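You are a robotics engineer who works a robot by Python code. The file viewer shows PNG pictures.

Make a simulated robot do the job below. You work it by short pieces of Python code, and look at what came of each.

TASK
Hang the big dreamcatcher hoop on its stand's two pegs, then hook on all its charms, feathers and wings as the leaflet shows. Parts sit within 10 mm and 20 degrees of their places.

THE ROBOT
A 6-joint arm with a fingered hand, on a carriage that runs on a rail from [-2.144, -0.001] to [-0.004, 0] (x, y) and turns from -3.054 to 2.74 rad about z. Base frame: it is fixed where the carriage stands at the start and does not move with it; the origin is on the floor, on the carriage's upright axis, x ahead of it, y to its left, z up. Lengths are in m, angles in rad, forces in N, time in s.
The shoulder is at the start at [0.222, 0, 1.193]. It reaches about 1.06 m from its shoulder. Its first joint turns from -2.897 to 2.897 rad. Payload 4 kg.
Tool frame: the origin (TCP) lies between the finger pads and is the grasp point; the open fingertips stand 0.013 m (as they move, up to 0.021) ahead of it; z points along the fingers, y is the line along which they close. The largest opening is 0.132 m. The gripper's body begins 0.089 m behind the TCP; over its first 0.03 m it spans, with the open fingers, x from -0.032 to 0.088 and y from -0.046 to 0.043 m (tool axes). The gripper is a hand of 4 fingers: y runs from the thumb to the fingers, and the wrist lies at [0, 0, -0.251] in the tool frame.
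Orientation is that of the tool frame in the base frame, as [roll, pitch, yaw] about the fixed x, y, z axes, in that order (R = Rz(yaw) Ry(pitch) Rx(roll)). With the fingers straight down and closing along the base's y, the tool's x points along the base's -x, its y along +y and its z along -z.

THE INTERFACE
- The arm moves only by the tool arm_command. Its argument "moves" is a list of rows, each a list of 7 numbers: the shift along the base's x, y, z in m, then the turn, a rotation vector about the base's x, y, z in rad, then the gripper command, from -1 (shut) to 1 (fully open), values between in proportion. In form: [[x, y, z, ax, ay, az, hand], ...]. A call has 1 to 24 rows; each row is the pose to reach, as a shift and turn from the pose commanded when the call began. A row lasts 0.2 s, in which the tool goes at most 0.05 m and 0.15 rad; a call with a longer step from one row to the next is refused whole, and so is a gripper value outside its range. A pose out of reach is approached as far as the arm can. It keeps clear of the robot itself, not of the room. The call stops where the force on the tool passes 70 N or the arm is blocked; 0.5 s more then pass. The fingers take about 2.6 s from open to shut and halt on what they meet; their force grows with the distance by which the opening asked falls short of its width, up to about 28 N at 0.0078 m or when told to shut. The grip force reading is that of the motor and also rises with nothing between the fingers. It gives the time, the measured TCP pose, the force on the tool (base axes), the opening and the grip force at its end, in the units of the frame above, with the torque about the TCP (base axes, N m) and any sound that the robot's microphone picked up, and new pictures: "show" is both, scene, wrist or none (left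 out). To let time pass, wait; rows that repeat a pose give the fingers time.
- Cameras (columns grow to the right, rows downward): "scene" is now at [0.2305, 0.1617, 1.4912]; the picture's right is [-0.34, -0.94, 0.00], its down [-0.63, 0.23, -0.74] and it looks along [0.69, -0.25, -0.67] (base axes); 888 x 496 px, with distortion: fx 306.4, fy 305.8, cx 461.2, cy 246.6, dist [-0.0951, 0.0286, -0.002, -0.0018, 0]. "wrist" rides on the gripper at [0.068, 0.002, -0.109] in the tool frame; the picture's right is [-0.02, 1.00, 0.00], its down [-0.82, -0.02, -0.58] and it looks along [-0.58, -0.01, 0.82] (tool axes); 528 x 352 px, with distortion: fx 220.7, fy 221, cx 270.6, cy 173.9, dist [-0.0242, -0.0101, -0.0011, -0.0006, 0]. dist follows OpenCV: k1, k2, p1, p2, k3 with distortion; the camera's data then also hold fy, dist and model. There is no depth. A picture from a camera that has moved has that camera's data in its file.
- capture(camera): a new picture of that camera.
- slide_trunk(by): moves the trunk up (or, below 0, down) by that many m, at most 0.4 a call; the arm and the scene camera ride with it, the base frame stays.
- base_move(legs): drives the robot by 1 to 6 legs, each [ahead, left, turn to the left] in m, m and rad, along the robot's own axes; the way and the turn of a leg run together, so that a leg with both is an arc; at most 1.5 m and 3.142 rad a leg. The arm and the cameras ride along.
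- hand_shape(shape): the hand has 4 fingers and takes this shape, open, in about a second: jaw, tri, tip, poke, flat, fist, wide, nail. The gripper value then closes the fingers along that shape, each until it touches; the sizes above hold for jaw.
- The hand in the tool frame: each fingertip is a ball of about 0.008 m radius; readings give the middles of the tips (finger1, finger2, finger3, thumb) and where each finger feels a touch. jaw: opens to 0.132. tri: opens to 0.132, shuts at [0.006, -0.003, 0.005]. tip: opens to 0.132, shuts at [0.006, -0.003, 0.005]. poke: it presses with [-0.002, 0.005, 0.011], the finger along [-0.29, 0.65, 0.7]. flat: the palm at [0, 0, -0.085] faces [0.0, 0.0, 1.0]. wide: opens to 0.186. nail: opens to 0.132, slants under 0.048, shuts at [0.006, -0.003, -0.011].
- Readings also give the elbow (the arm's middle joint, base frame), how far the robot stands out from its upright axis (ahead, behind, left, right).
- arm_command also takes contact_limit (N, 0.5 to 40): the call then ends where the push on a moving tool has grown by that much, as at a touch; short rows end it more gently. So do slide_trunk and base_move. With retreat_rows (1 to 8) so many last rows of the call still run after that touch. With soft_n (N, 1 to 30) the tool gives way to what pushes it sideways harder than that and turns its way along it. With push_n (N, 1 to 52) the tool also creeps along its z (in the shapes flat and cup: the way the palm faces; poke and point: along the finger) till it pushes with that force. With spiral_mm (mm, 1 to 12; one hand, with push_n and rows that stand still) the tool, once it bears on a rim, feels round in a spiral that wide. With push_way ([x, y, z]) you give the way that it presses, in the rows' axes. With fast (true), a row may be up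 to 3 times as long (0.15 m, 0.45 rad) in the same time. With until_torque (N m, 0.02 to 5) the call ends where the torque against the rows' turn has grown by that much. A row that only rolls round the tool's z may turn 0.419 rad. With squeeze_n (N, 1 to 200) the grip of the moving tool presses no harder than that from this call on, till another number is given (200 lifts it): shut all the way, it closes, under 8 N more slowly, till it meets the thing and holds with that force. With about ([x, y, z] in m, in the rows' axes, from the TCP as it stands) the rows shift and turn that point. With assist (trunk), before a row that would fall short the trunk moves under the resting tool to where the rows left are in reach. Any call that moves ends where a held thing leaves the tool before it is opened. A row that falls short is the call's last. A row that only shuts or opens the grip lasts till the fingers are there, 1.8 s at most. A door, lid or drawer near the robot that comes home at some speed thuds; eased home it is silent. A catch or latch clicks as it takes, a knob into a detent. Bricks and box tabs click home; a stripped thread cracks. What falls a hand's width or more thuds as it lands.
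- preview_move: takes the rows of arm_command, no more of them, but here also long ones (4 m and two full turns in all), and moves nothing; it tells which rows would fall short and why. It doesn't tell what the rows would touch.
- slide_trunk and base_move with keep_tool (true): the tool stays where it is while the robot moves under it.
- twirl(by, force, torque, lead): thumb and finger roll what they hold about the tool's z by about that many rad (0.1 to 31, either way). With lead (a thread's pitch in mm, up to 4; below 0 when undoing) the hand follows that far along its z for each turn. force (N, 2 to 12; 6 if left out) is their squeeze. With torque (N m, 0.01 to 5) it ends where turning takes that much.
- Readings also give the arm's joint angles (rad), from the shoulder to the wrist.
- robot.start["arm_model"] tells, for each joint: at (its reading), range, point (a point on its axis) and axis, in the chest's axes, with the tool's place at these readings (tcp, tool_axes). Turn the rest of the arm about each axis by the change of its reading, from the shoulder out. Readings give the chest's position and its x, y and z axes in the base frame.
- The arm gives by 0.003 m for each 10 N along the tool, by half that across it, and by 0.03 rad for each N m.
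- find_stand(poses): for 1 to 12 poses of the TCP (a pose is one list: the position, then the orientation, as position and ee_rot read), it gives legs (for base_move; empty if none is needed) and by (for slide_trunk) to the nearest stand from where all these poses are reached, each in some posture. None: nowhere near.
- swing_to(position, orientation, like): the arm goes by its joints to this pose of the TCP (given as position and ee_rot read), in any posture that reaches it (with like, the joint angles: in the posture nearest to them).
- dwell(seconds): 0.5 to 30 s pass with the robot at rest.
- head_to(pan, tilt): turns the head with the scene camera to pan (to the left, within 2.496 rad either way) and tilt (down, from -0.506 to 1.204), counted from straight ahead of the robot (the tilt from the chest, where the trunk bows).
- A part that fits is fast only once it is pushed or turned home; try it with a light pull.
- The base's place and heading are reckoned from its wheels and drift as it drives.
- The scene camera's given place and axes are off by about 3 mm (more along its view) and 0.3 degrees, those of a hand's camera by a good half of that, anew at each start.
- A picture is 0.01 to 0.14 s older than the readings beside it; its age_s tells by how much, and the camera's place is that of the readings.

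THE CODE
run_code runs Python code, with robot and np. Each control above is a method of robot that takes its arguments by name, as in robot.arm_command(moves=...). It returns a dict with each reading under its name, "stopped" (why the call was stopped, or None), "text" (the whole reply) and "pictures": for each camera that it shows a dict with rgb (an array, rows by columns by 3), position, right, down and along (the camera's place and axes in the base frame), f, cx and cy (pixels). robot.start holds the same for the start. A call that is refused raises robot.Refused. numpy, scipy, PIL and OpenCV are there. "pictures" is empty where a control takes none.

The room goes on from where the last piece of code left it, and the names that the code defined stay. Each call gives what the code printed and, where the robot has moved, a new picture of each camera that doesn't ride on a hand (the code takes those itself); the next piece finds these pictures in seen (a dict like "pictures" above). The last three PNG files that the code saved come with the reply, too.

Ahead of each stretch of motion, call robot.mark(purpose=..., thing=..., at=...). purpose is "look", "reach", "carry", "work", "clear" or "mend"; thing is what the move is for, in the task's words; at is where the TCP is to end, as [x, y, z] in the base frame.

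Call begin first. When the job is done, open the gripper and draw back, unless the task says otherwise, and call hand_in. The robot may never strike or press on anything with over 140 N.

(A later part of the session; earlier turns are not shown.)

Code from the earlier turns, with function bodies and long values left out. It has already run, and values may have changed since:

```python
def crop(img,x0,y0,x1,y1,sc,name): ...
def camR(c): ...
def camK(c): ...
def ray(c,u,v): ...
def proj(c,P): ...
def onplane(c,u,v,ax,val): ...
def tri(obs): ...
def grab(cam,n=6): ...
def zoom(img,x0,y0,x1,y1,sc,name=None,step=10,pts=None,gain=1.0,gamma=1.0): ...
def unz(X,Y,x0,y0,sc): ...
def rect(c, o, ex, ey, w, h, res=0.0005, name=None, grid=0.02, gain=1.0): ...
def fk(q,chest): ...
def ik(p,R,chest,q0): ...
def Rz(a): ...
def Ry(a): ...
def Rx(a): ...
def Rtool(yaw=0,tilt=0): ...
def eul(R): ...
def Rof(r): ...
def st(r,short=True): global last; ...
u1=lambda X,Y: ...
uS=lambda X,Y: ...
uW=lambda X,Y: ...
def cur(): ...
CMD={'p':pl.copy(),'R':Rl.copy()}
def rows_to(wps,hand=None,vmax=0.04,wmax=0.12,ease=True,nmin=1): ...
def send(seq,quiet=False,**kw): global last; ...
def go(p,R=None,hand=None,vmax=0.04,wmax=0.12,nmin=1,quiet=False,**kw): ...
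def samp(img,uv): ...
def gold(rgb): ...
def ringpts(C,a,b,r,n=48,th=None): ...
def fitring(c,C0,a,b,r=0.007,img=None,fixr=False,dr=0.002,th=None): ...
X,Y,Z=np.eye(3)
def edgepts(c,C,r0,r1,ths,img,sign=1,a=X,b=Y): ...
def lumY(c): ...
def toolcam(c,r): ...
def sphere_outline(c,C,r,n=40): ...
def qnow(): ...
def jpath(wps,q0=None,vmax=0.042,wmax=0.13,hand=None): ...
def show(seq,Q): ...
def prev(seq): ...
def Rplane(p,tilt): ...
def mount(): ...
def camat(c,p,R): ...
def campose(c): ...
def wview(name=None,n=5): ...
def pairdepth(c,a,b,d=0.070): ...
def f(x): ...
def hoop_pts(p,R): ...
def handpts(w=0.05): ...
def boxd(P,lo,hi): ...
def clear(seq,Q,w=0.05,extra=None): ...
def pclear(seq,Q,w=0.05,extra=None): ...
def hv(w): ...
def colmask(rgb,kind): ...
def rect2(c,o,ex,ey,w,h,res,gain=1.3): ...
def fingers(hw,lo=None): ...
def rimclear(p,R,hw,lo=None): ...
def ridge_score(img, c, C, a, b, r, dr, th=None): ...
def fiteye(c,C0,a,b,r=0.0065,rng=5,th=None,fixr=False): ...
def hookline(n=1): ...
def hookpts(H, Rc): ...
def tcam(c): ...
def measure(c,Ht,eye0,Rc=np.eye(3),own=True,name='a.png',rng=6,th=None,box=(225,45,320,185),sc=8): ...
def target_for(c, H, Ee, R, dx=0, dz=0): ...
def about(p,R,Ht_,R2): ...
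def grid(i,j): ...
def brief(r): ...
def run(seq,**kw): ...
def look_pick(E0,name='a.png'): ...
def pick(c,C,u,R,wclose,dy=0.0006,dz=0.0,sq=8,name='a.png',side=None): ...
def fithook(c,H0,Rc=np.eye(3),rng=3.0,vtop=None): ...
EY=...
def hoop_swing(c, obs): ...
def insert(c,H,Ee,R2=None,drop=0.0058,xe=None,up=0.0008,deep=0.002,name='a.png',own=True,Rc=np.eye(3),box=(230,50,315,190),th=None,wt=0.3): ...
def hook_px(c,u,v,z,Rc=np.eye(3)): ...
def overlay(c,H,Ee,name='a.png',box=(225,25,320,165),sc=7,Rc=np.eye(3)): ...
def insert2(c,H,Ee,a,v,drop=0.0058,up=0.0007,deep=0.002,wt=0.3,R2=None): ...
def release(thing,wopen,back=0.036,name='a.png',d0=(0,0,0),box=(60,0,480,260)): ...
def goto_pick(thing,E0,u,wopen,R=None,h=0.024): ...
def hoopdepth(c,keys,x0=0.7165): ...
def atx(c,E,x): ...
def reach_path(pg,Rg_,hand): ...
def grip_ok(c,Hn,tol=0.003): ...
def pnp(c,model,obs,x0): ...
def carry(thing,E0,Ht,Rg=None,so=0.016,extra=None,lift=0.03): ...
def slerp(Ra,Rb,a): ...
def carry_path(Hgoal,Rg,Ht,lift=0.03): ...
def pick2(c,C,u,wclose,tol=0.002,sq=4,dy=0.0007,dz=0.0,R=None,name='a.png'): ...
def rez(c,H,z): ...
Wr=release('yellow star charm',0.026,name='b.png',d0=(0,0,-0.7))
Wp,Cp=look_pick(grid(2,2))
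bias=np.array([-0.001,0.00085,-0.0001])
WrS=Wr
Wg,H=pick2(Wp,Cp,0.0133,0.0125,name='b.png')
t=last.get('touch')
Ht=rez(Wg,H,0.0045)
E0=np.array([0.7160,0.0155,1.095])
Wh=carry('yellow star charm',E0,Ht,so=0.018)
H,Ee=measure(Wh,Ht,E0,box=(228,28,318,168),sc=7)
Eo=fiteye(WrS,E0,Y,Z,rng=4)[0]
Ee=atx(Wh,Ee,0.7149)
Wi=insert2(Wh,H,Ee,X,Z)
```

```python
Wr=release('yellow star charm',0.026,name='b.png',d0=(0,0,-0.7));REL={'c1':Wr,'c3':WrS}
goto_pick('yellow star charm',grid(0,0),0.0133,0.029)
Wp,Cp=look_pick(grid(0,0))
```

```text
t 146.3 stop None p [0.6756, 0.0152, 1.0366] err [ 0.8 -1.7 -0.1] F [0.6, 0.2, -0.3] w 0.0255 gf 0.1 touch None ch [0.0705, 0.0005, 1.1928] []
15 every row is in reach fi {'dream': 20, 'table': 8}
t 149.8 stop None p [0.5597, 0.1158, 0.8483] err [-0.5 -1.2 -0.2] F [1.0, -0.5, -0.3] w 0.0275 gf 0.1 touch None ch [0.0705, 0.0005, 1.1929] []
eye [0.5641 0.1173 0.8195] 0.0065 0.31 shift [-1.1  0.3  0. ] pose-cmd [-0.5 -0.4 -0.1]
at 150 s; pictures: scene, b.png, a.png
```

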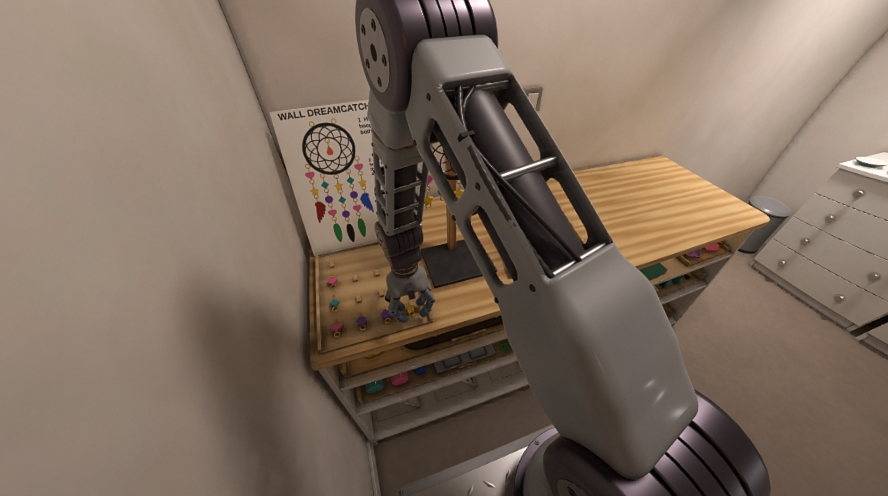

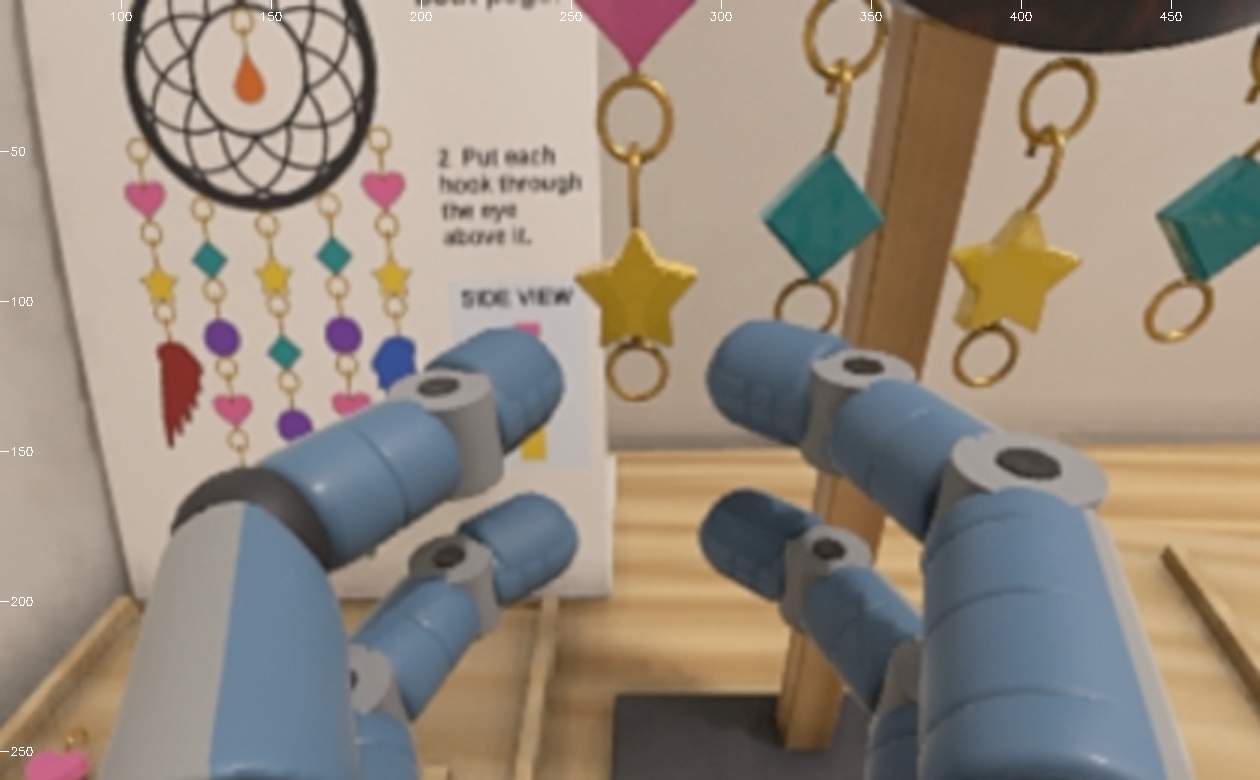

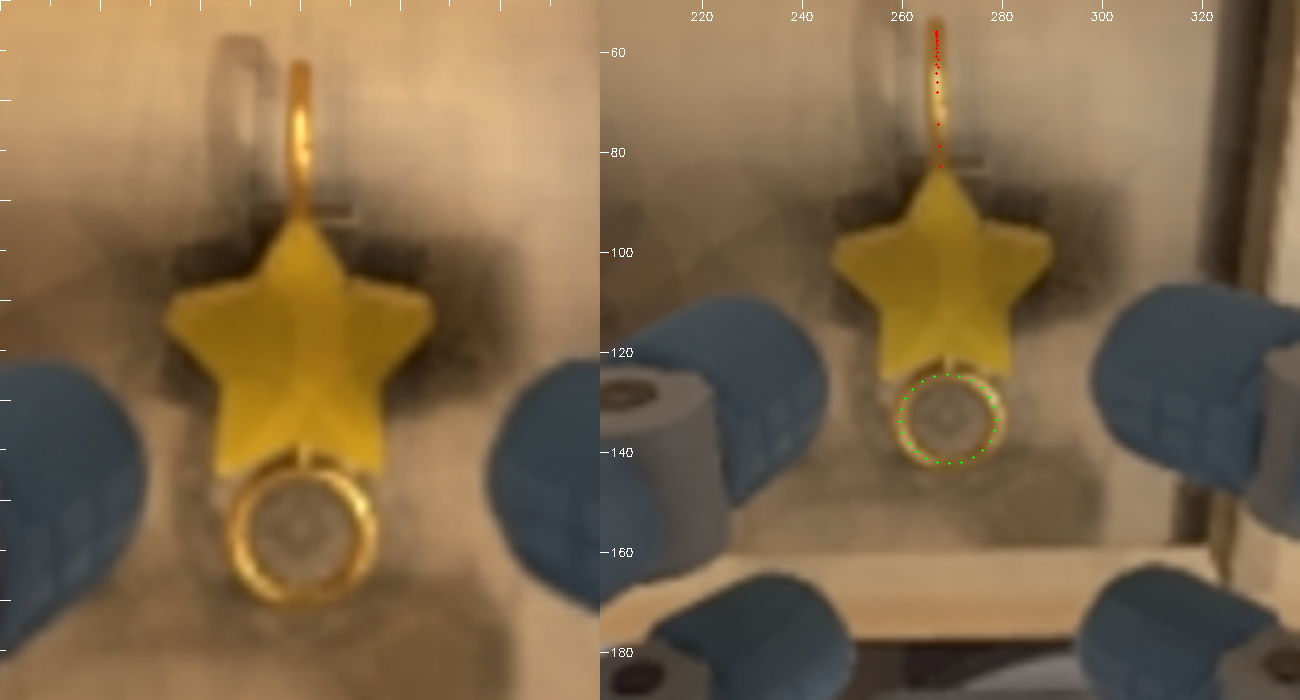

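```python
Wg,H=pick2(Wp,Cp,0.0133,0.0125,name='b.png')
t=last.get('touch');assert t and t[0] and t[3]
Ht=rez(Wg,H,0.0045)
E0=np.array([0.7155,-0.1503,1.0945])
Wh=carry('yellow star charm',E0,Ht,so=0.018)
H,Ee=measure(Wh,Ht,E0,box=(228,28,318,168),sc=7)
def tri_eye(Wh,Ee,c):
    Eo,ro,so=fiteye(c,Ee,Y,Z,rng=5)
    P,res=tri([(Wh,*proj(Wh,Ee)[0]),(c,*proj(c,Eo)[0])]);print('tri',P,res,round(so,2));return P
P=tri_eye(Wh,Ee,WrS)
```

```text
t 151.0 stop None p [0.5595, 0.1182, 0.8241] err [ 0.2  0.  -0.4] F [-0.1, -1.8, 0.7] w 0.0275 gf 0.2 touch None ch [0.0705, 0.0004, 1.1929] []
eye in tool [0.0046 0.0011 0.0052] 0.0066 0.37 off mm [-0.4  0.4  0. ]
t 152.5 stop None p [0.5595, 0.1181, 0.8237] err [ 0.2 -0.1 -0.8] F [0.5, 1.0, -1.0] w 0.0126 gf 3.2 touch [[0.0189, 0.0084, 0.0056], None, None, [0.0182, -0.0087, 0.0054]] ch [0.0705, 0.0005, 1.1928] []
[[0.0183, 0.0143, 0.0052], [-0.0176, 0.0095, 0.0032], [-0.0186, -0.0099, 0.0032], [0.0177, -0.014, 0.0054]]
  top px [269.   57.6]
hook [0.051  0.0007 0.0052] dH mm [ 1.4 -0.4  0. ] scores 0.8 0.42
own eye [0.0044 0.0009 0.0052] 0.0067 0.45 len 0.0466
17 every row is in reach fi dream [93, 95, 99, 106, 104, 98, 90, 77, 69, 67, 69, 57, 39, 14, 2]
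t 156.4 stop None p [0.6919, -0.1498, 1.043] err [-1.1 -0.2 -0.4] F [1.0, 0.7, -0.7] w 0.0129 gf 2.5 touch [[0.0181, 0.009, 0.0047], None, None, [0.0179, -0.0085, 0.0045]] ch [0.0706, 0.0004, 1.1928] []
[[0.0179, 0.0144, 0.0052], [-0.0176, 0.0095, 0.0032], [-0.0186, -0.0099, 0.0032], [0.0177, -0.014, 0.0054]]
pose-cmd [-0.9 -0.4 -1. ] [-1.1 -0.2 -0.4]
  top px [270.5  57.5]
hook [0.0511 0.0014 0.0045] dH mm [-0.   0.7  0. ] scores 0.55 0.28
own eye [0.0046 0.0011 0.0045] 0.0065 0.41 len 0.0464
target eye [ 0.7155 -0.1522  1.0952] 0.0065 0.86 shift mm [ 0.  -1.9  0.7]
eye-hook mm [19.2 -1.2  1.4]
tri [ 0.7196 -0.1522  1.0945] [array([0.03, 0.55]), array([ 0.09, -0.51])] 0.84
at 156 s; pictures: scene, b.png, a.png
```

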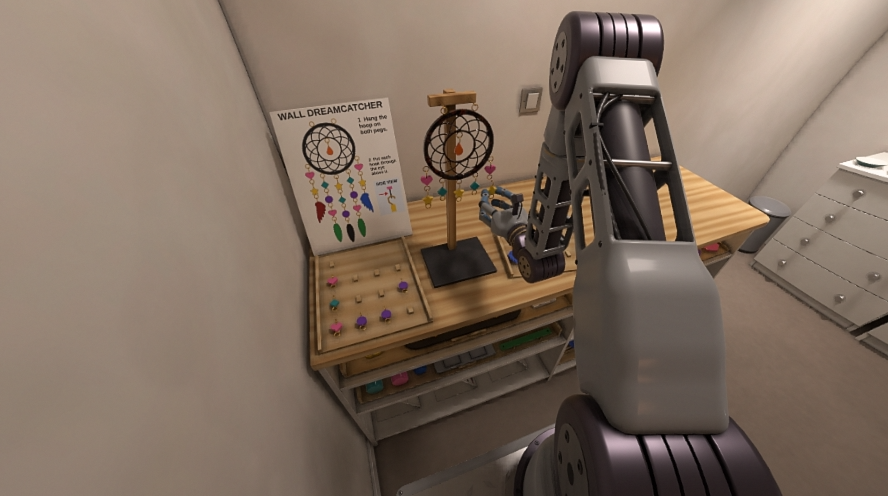

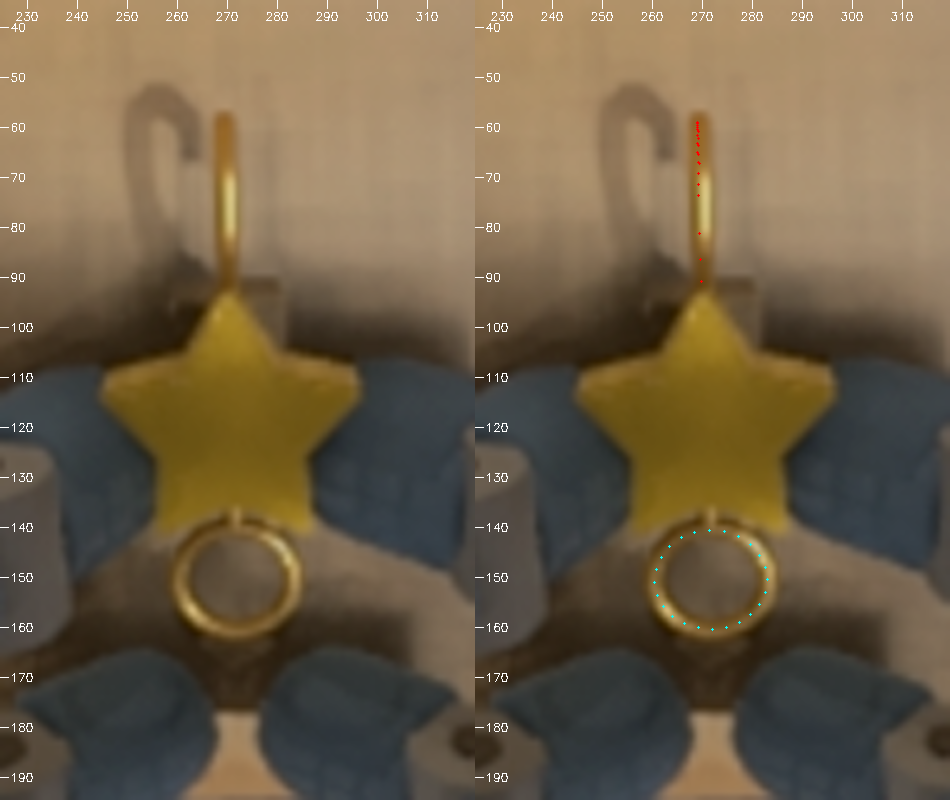

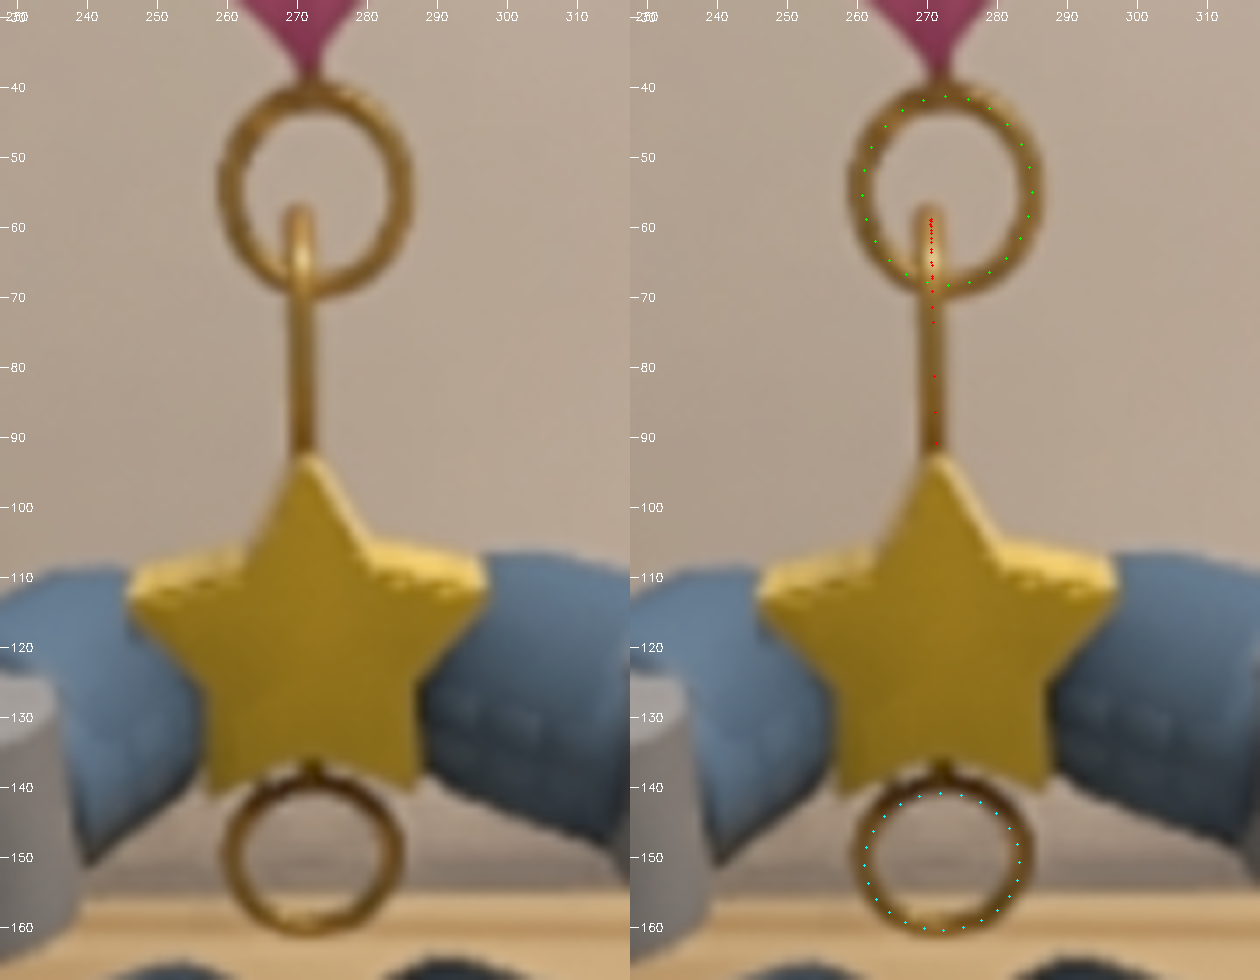

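```python
Ee=atx(Wh,Ee,0.7178)
Wi=insert2(Wh,H,Ee,X,Z)
H2,E2=measure(Wi,H,Ee,box=(228,15,318,165),sc=6,rng=4)
```

```text
t 158.5 stop None p [0.7135, -0.1505, 1.039] err [-0.7  0.2  0.5] F [0.3, -0.3, -0.8] w 0.0129 gf 0.7 touch [[0.0179, 0.0077, 0.0065], None, None, [0.0171, -0.0079, 0.0061]] ch [0.0705, 0.0005, 1.1928] []
  top px [268.9  57.7]
hook [0.051  0.0007 0.0045] dH mm [-0.1 -0.7  0. ] scores 0.53 0.31
own eye [0.005  0.0007 0.0045] 0.0065 0.28 len 0.046
target eye [ 0.7178 -0.1533  1.0953] 0.0066 0.9 shift mm [ 0.  -1.2  0.4]
eye-hook mm [ 0.7 -2.2  5.3]
at 159 s; pictures: scene, a.png
```

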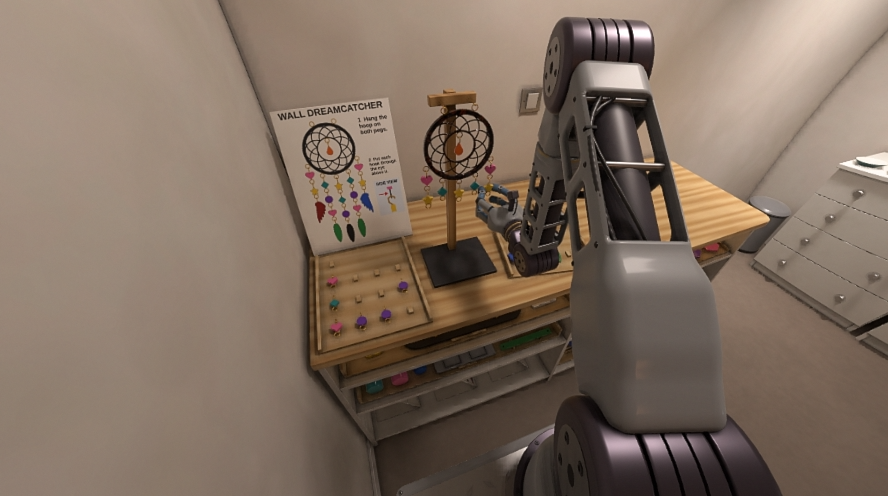

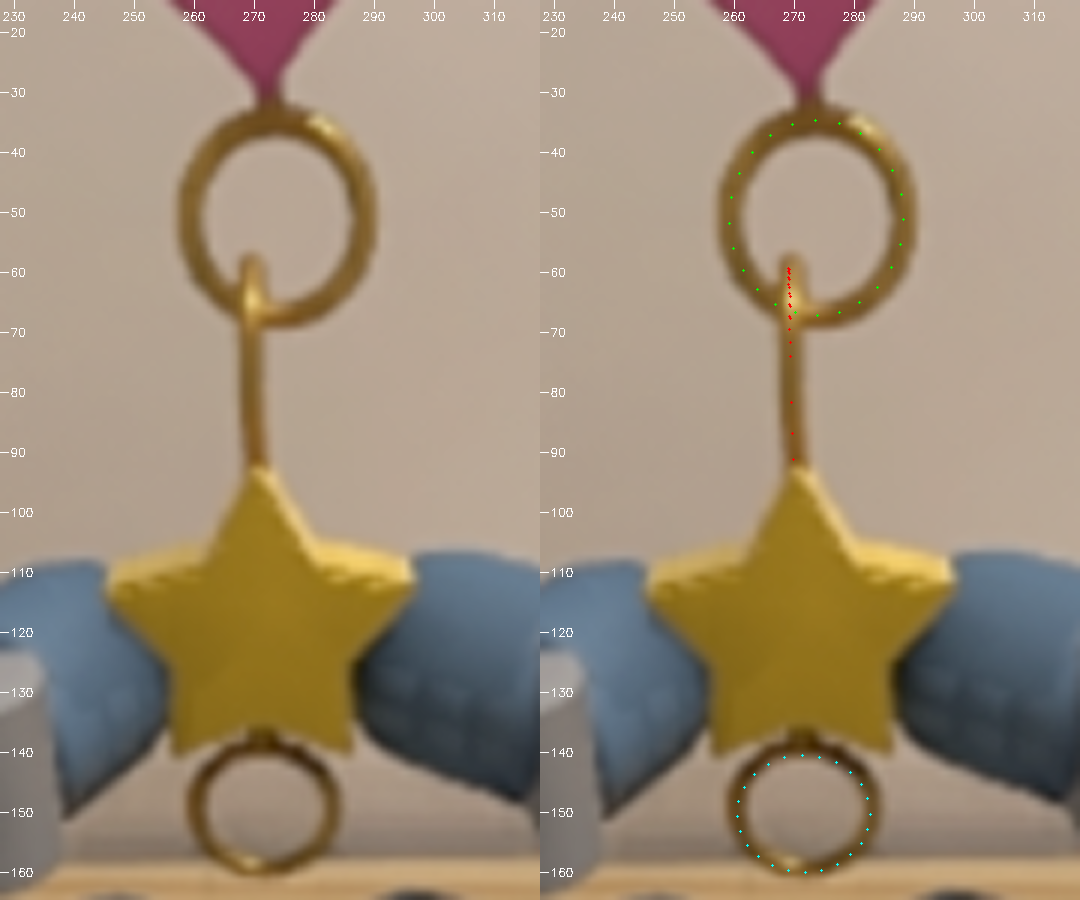

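```python
Wr=release('yellow star charm',0.026,name='b.png',d0=(0.5,-1.7,-0.7));REL['c5']=Wr
goto_pick('purple disc charm',grid(1,0),0.0202,0.032)
Wp,Cp=look_pick(grid(1,0))
```

```text
t 161.0 stop None p [0.679, -0.1517, 1.0384] err [0.3 0.7 0.6] F [-0.4, 0.5, -0.1] w 0.0252 gf 0.0 touch None ch [0.0706, 0.0005, 1.1928] []
15 every row is in reach fi {'dream': 19, 'table': 8}
t 164.3 stop None p [0.6491, 0.1161, 0.8483] err [-0.6 -0.9 -0.2] F [0.2, -0.3, 0.7] w 0.0301 gf 0.0 touch None ch [0.0704, 0.0005, 1.1929] []
eye [0.6479 0.1174 0.8195] 0.0065 0.46 shift [0.1 0.4 0. ] pose-cmd [-0.2 -1.2 -0.4]
at 164 s; pictures: scene, b.png, a.png
```

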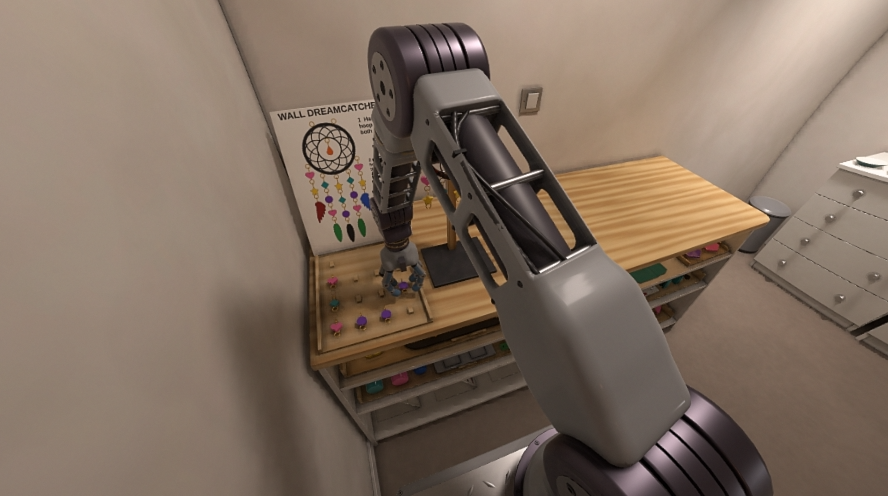

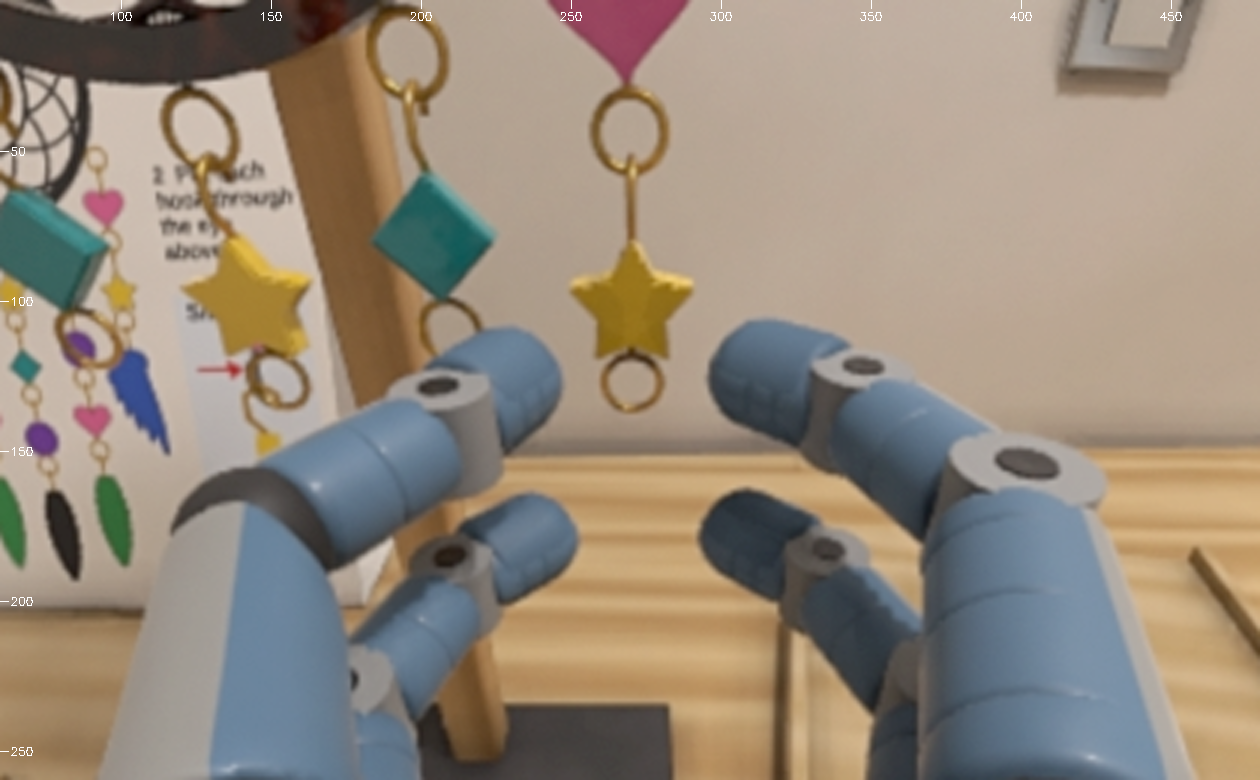

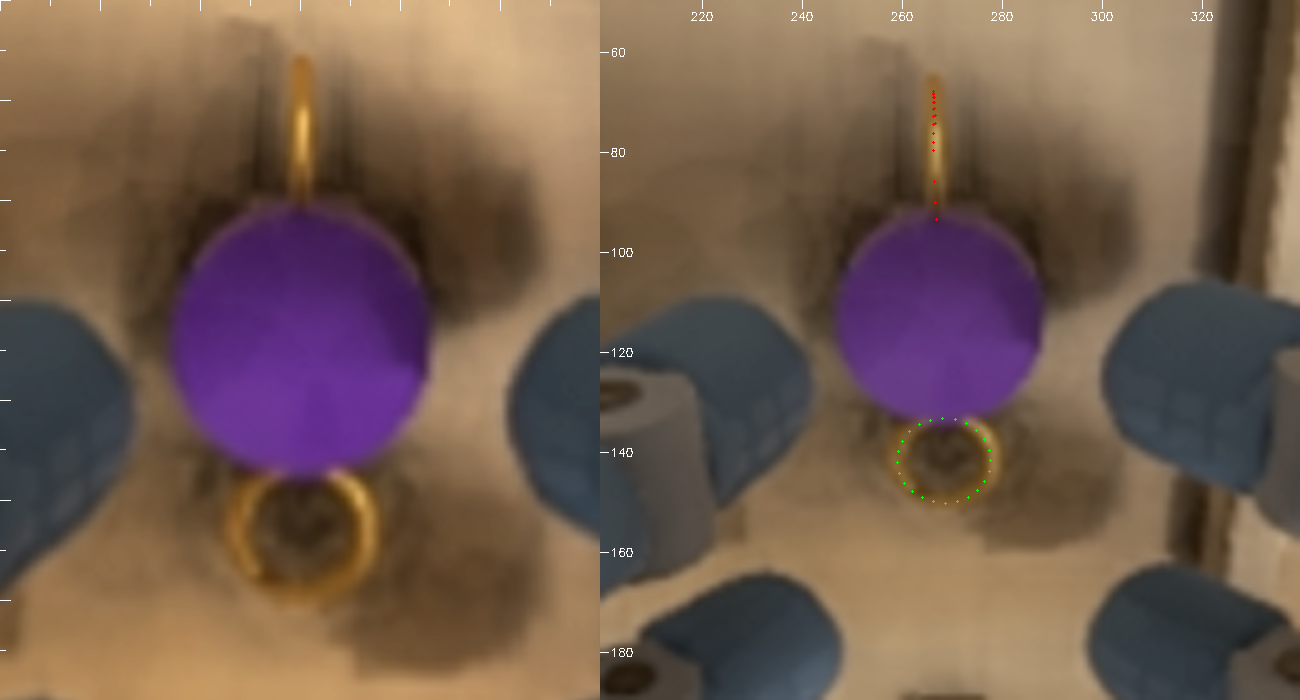

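```python
Wg,H=pick2(Wp,Cp,0.0204,0.0213,tol=0.0016,name='b.png')
t=last.get('touch');assert t and t[0] and t[3]
Ht=rez(Wg,H,0.0046)
E0=np.array([0.7165,-0.0245,1.056])
Wh=carry('purple disc charm',E0,Ht,so=0.018)
H,Ee=measure(Wh,Ht,E0,box=(228,40,318,180),sc=7)
P=tri_eye(Wh,Ee,REL['c5']);P=tri_eye(Wh,Ee,REL['c1'])
```

```text
t 165.5 stop None p [0.6485, 0.1176, 0.8244] err [-1.5 -0.8 -0.2] F [-0.7, -0.6, -0.9] w 0.0301 gf 0.0 touch None ch [0.0706, 0.0004, 1.1928] []
eye in tool [-0.002   0.0011  0.0052] 0.0065 0.51 off mm [0.1 0.4 0. ]
t 167.0 stop None p [0.6487, 0.1177, 0.8246] err [-1.3 -0.7 -0. ] F [-0.1, -0.1, 0.0] w 0.0228 gf 2.7 touch [[0.0182, 0.0127, 0.0057], None, None, [0.0178, -0.0126, 0.0047]] ch [0.0705, 0.0005, 1.1928] []
[[0.0181, 0.0189, 0.0053], [-0.018, 0.0149, 0.0044], [-0.0183, -0.0141, 0.004], [0.0186, -0.0197, 0.0053]]
  top px [269.1  75.2]
hook [0.0433 0.0005 0.0052] dH mm [ 0.3 -0.6  0. ] scores 0.86 0.41
own eye [-0.0022  0.0002  0.0052] 0.0065 0.6 len 0.0455
18 every row is in reach fi dream [40, 46, 52, 50, 54, 60, 57, 50, 41, 36, 36, 35, 32, 31, 15, 1]
t 171.1 stop None p [0.6933, -0.0246, 1.0116] err [-0.6 -0.6 -1. ] F [0.3, 0.3, -0.7] w 0.021 gf 1.8 touch [[0.0174, 0.0128, 0.006], None, None, [0.0164, -0.0141, 0.005]] ch [0.0705, 0.0005, 1.1929] []
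[[0.0181, 0.0189, 0.0053], [-0.018, 0.0149, 0.0044], [-0.0183, -0.0141, 0.004], [0.0181, -0.0186, 0.0037]]
pose-cmd [-1.2  0.4 -0.6] [-0.6 -0.6 -1. ]
  top px [269.5  76.3]
hook [0.0429 0.0007 0.0046] dH mm [-0.5  0.2  0. ] scores 0.57 0.25
own eye [-0.0023  0.0005  0.0046] 0.0065 0.28 len 0.0451
target eye [ 0.7165 -0.0241  1.0561] 0.0065 0.66 shift mm [0.  0.4 0.1]
eye-hook mm [18.8  0.6  1.4]
tri [ 0.7191 -0.024   1.056 ] [array([-0.14, -0.79]), array([0.28, 0.58])] 0.54
tri [ 0.7172 -0.0242  1.0562] [array([ 0.2 , -0.45]), array([-0.2 ,  0.35])] 0.18
at 171 s; pictures: scene, b.png, a.png
```

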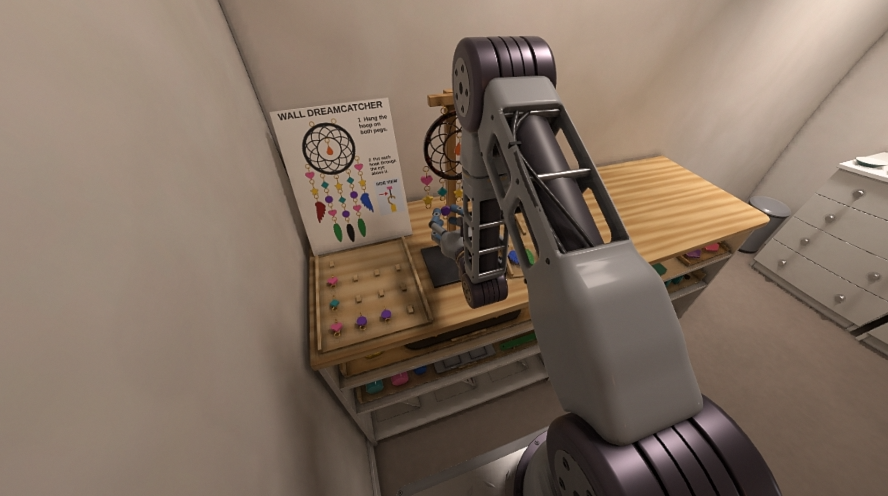

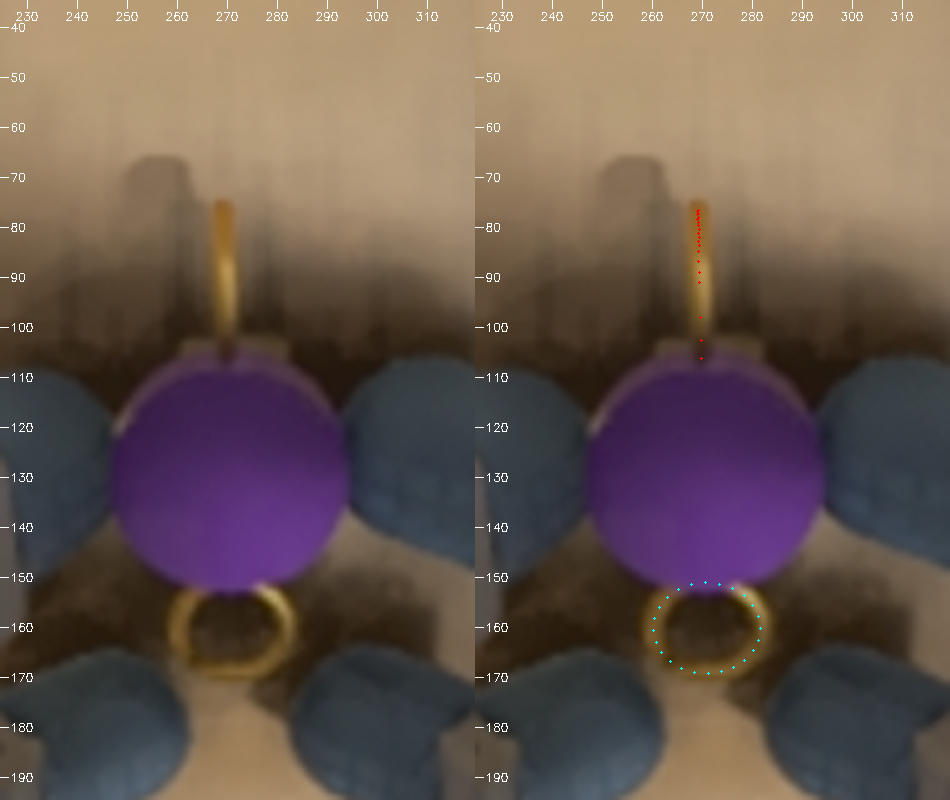

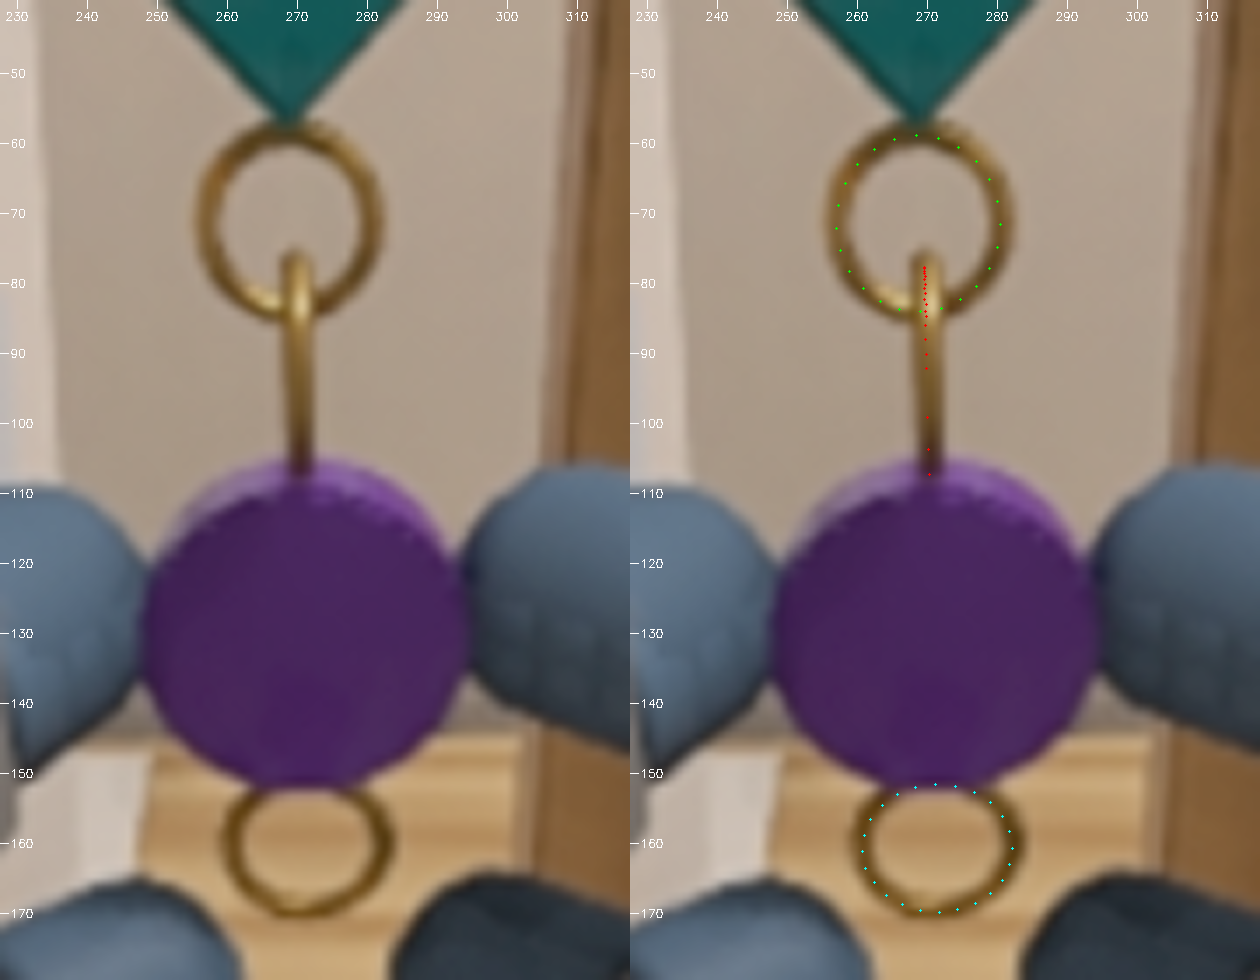

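```python
Ee=atx(Wh,Ee,0.718)
Wi=insert2(Wh,H,Ee,X,Z,drop=0.006)
H2,E2=measure(Wi,H,Ee,box=(228,30,318,180),sc=6,rng=4)
```

```text
t 173.2 stop None p [0.7136, -0.0233, 1.0075] err [-0.7 -0.   0.2] F [0.4, -0.3, -1.1] w 0.0216 gf 2.3 touch [[0.0162, 0.0119, 0.0048], None, None, [0.0169, -0.0129, 0.005]] ch [0.0705, 0.0005, 1.1928] []
  top px [268.9  76.5]
hook [0.0428 0.0004 0.0046] dH mm [-0.1 -0.3  0. ] scores 0.66 0.29
own eye [-0.0023  0.0003  0.0046] 0.0065 0.27 len 0.0451
target eye [ 0.718  -0.0239  1.0564] 0.0065 0.86 shift mm [0.  0.1 0.6]
eye-hook mm [-0.7 -0.5  5.9]
at 173 s; pictures: scene, a.png
```

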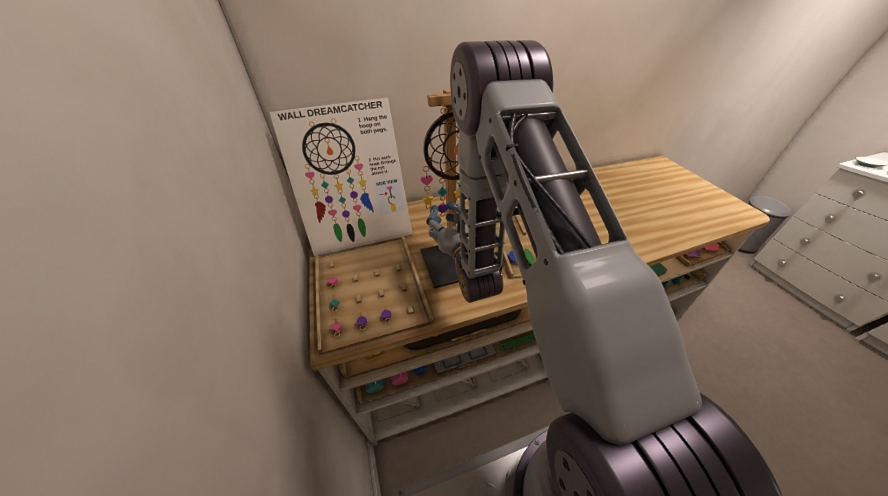

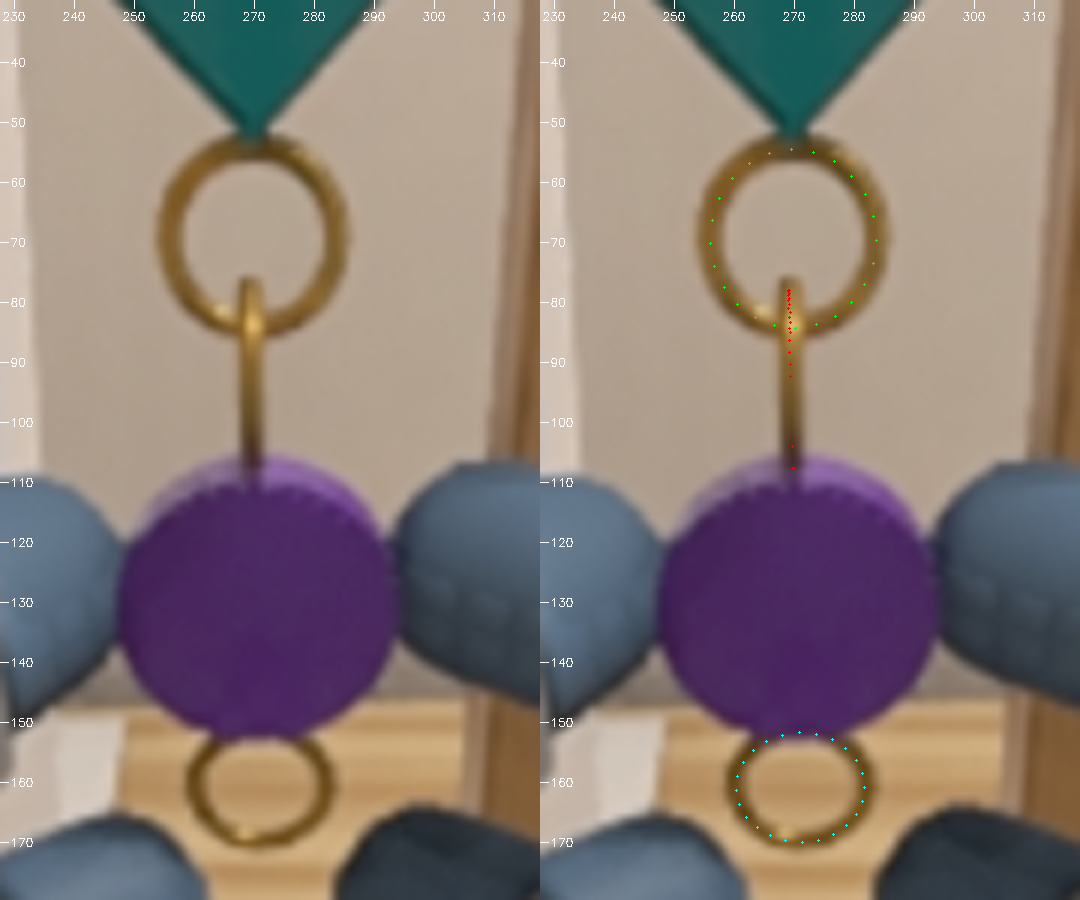

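```python
Wr=release('purple disc charm',0.033,name='b.png');REL['c2']=Wr
goto_pick('purple disc charm',grid(0,1)-[0.0006,0,0],0.0204,0.033)
Wp,Cp=look_pick(grid(0,1))
```

```text
t 175.5 stop None p [0.6788, -0.0255, 1.0088] err [ 0.5 -2.2  1.5] F [0.2, 0.7, 0.1] w 0.0334 gf 0.1 touch None ch [0.0705, 0.0005, 1.1928] []
16 every row is in reach fi {'dream': 18, 'table': 8}
t 179.2 stop None p [0.5659, 0.1818, 0.8488] err [-0.8  0.6  0.3] F [0.7, -0.1, 0.4] w 0.0334 gf 0.1 touch None ch [0.0704, 0.0005, 1.1929] []
eye [0.5643 0.1807 0.8195] 0.0065 0.44 shift [-0.9 -0.5  0. ] pose-cmd [-0.2  0.1  0.7]
at 179 s; pictures: scene, b.png, a.png
```

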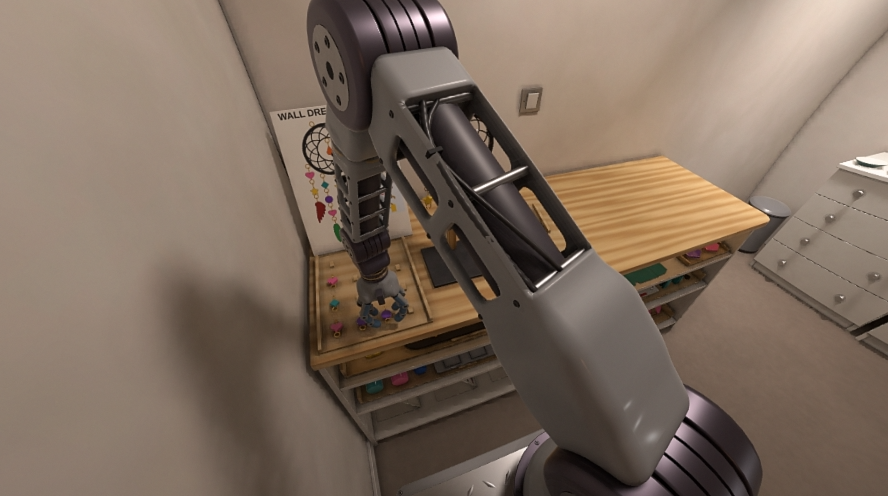

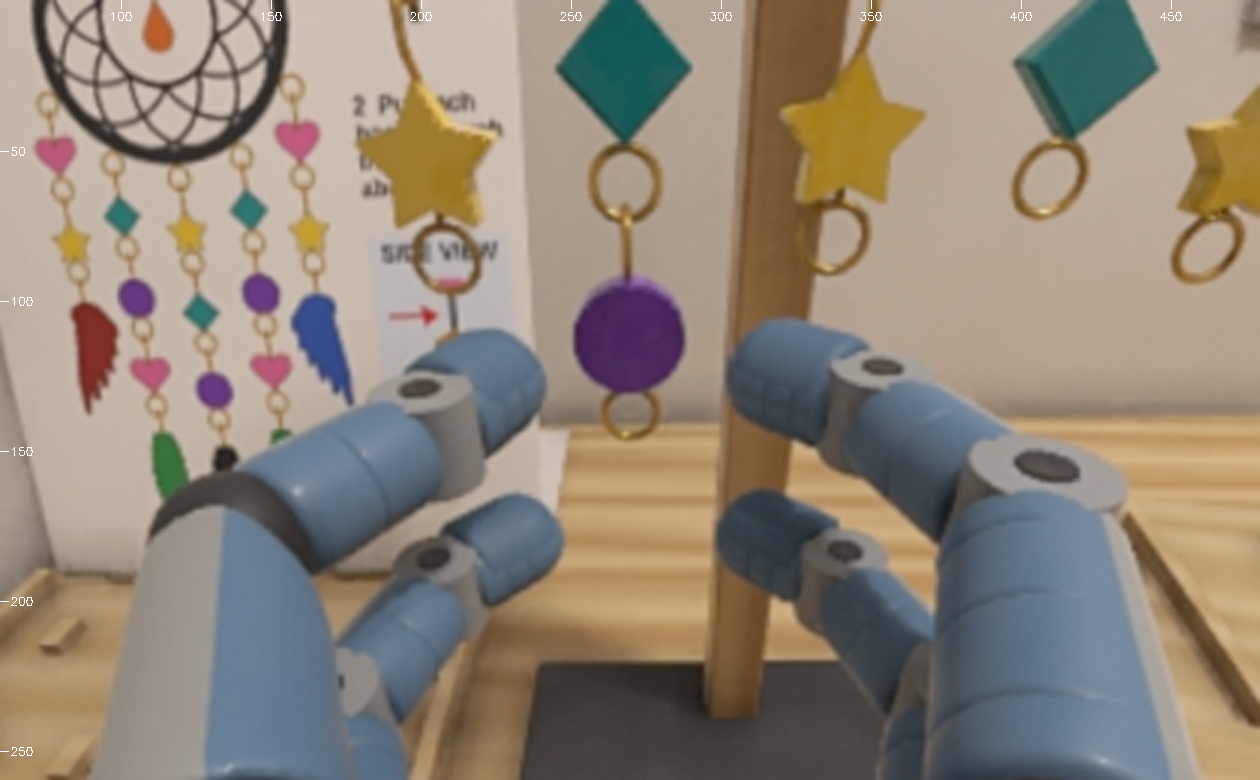

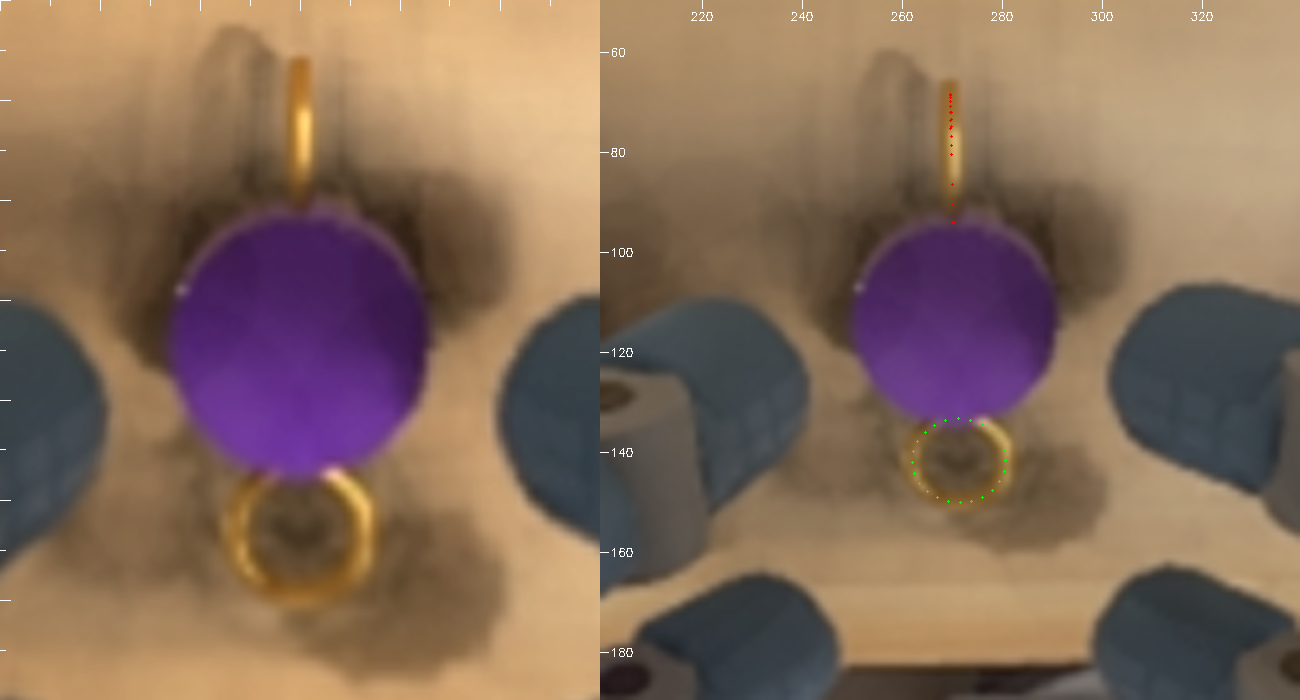

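```python
Wg,H=pick2(Wp,Cp,0.0204,0.0213,tol=0.0016,name='b.png')
print(last.get('touch'),last['width'],last['gripper_force'])
```

```text
t 180.5 stop None p [0.5672, 0.183, 0.8243] err [0.7 1.6 0. ] F [0.0, 0.2, -0.5] w 0.0334 gf 0.0 touch None ch [0.0706, 0.0005, 1.1928] []
eye in tool [-0.0027  0.0014  0.0052] 0.0065 0.5 off mm [-0.6  0.7  0. ]
t 181.9 stop None p [0.567, 0.183, 0.8242] err [ 0.5  1.6 -0.1] F [0.8, -0.3, 0.5] w 0.0218 gf 3.1 touch [[0.0171, 0.0128, 0.0045], None, None, [0.0171, -0.0125, 0.0046]] ch [0.0705, 0.0005, 1.1928] []
[[0.0184, 0.0186, 0.0044], [-0.0182, 0.0147, 0.003], [-0.0178, -0.0127, 0.0036], [0.0179, -0.0188, 0.0053]]
  top px [269.4  76.2]
hook [0.0428 0.0007 0.0052] dH mm [ 0.5 -0.7  0. ] scores 0.81 0.37
own eye [-0.0029  0.0008  0.0052] 0.0066 0.51 len 0.0456
[[0.0171, 0.0128, 0.0045], None, None, [0.0171, -0.0125, 0.0046]] 0.0218 3.1
at 182 s; pictures: scene, b.png
```

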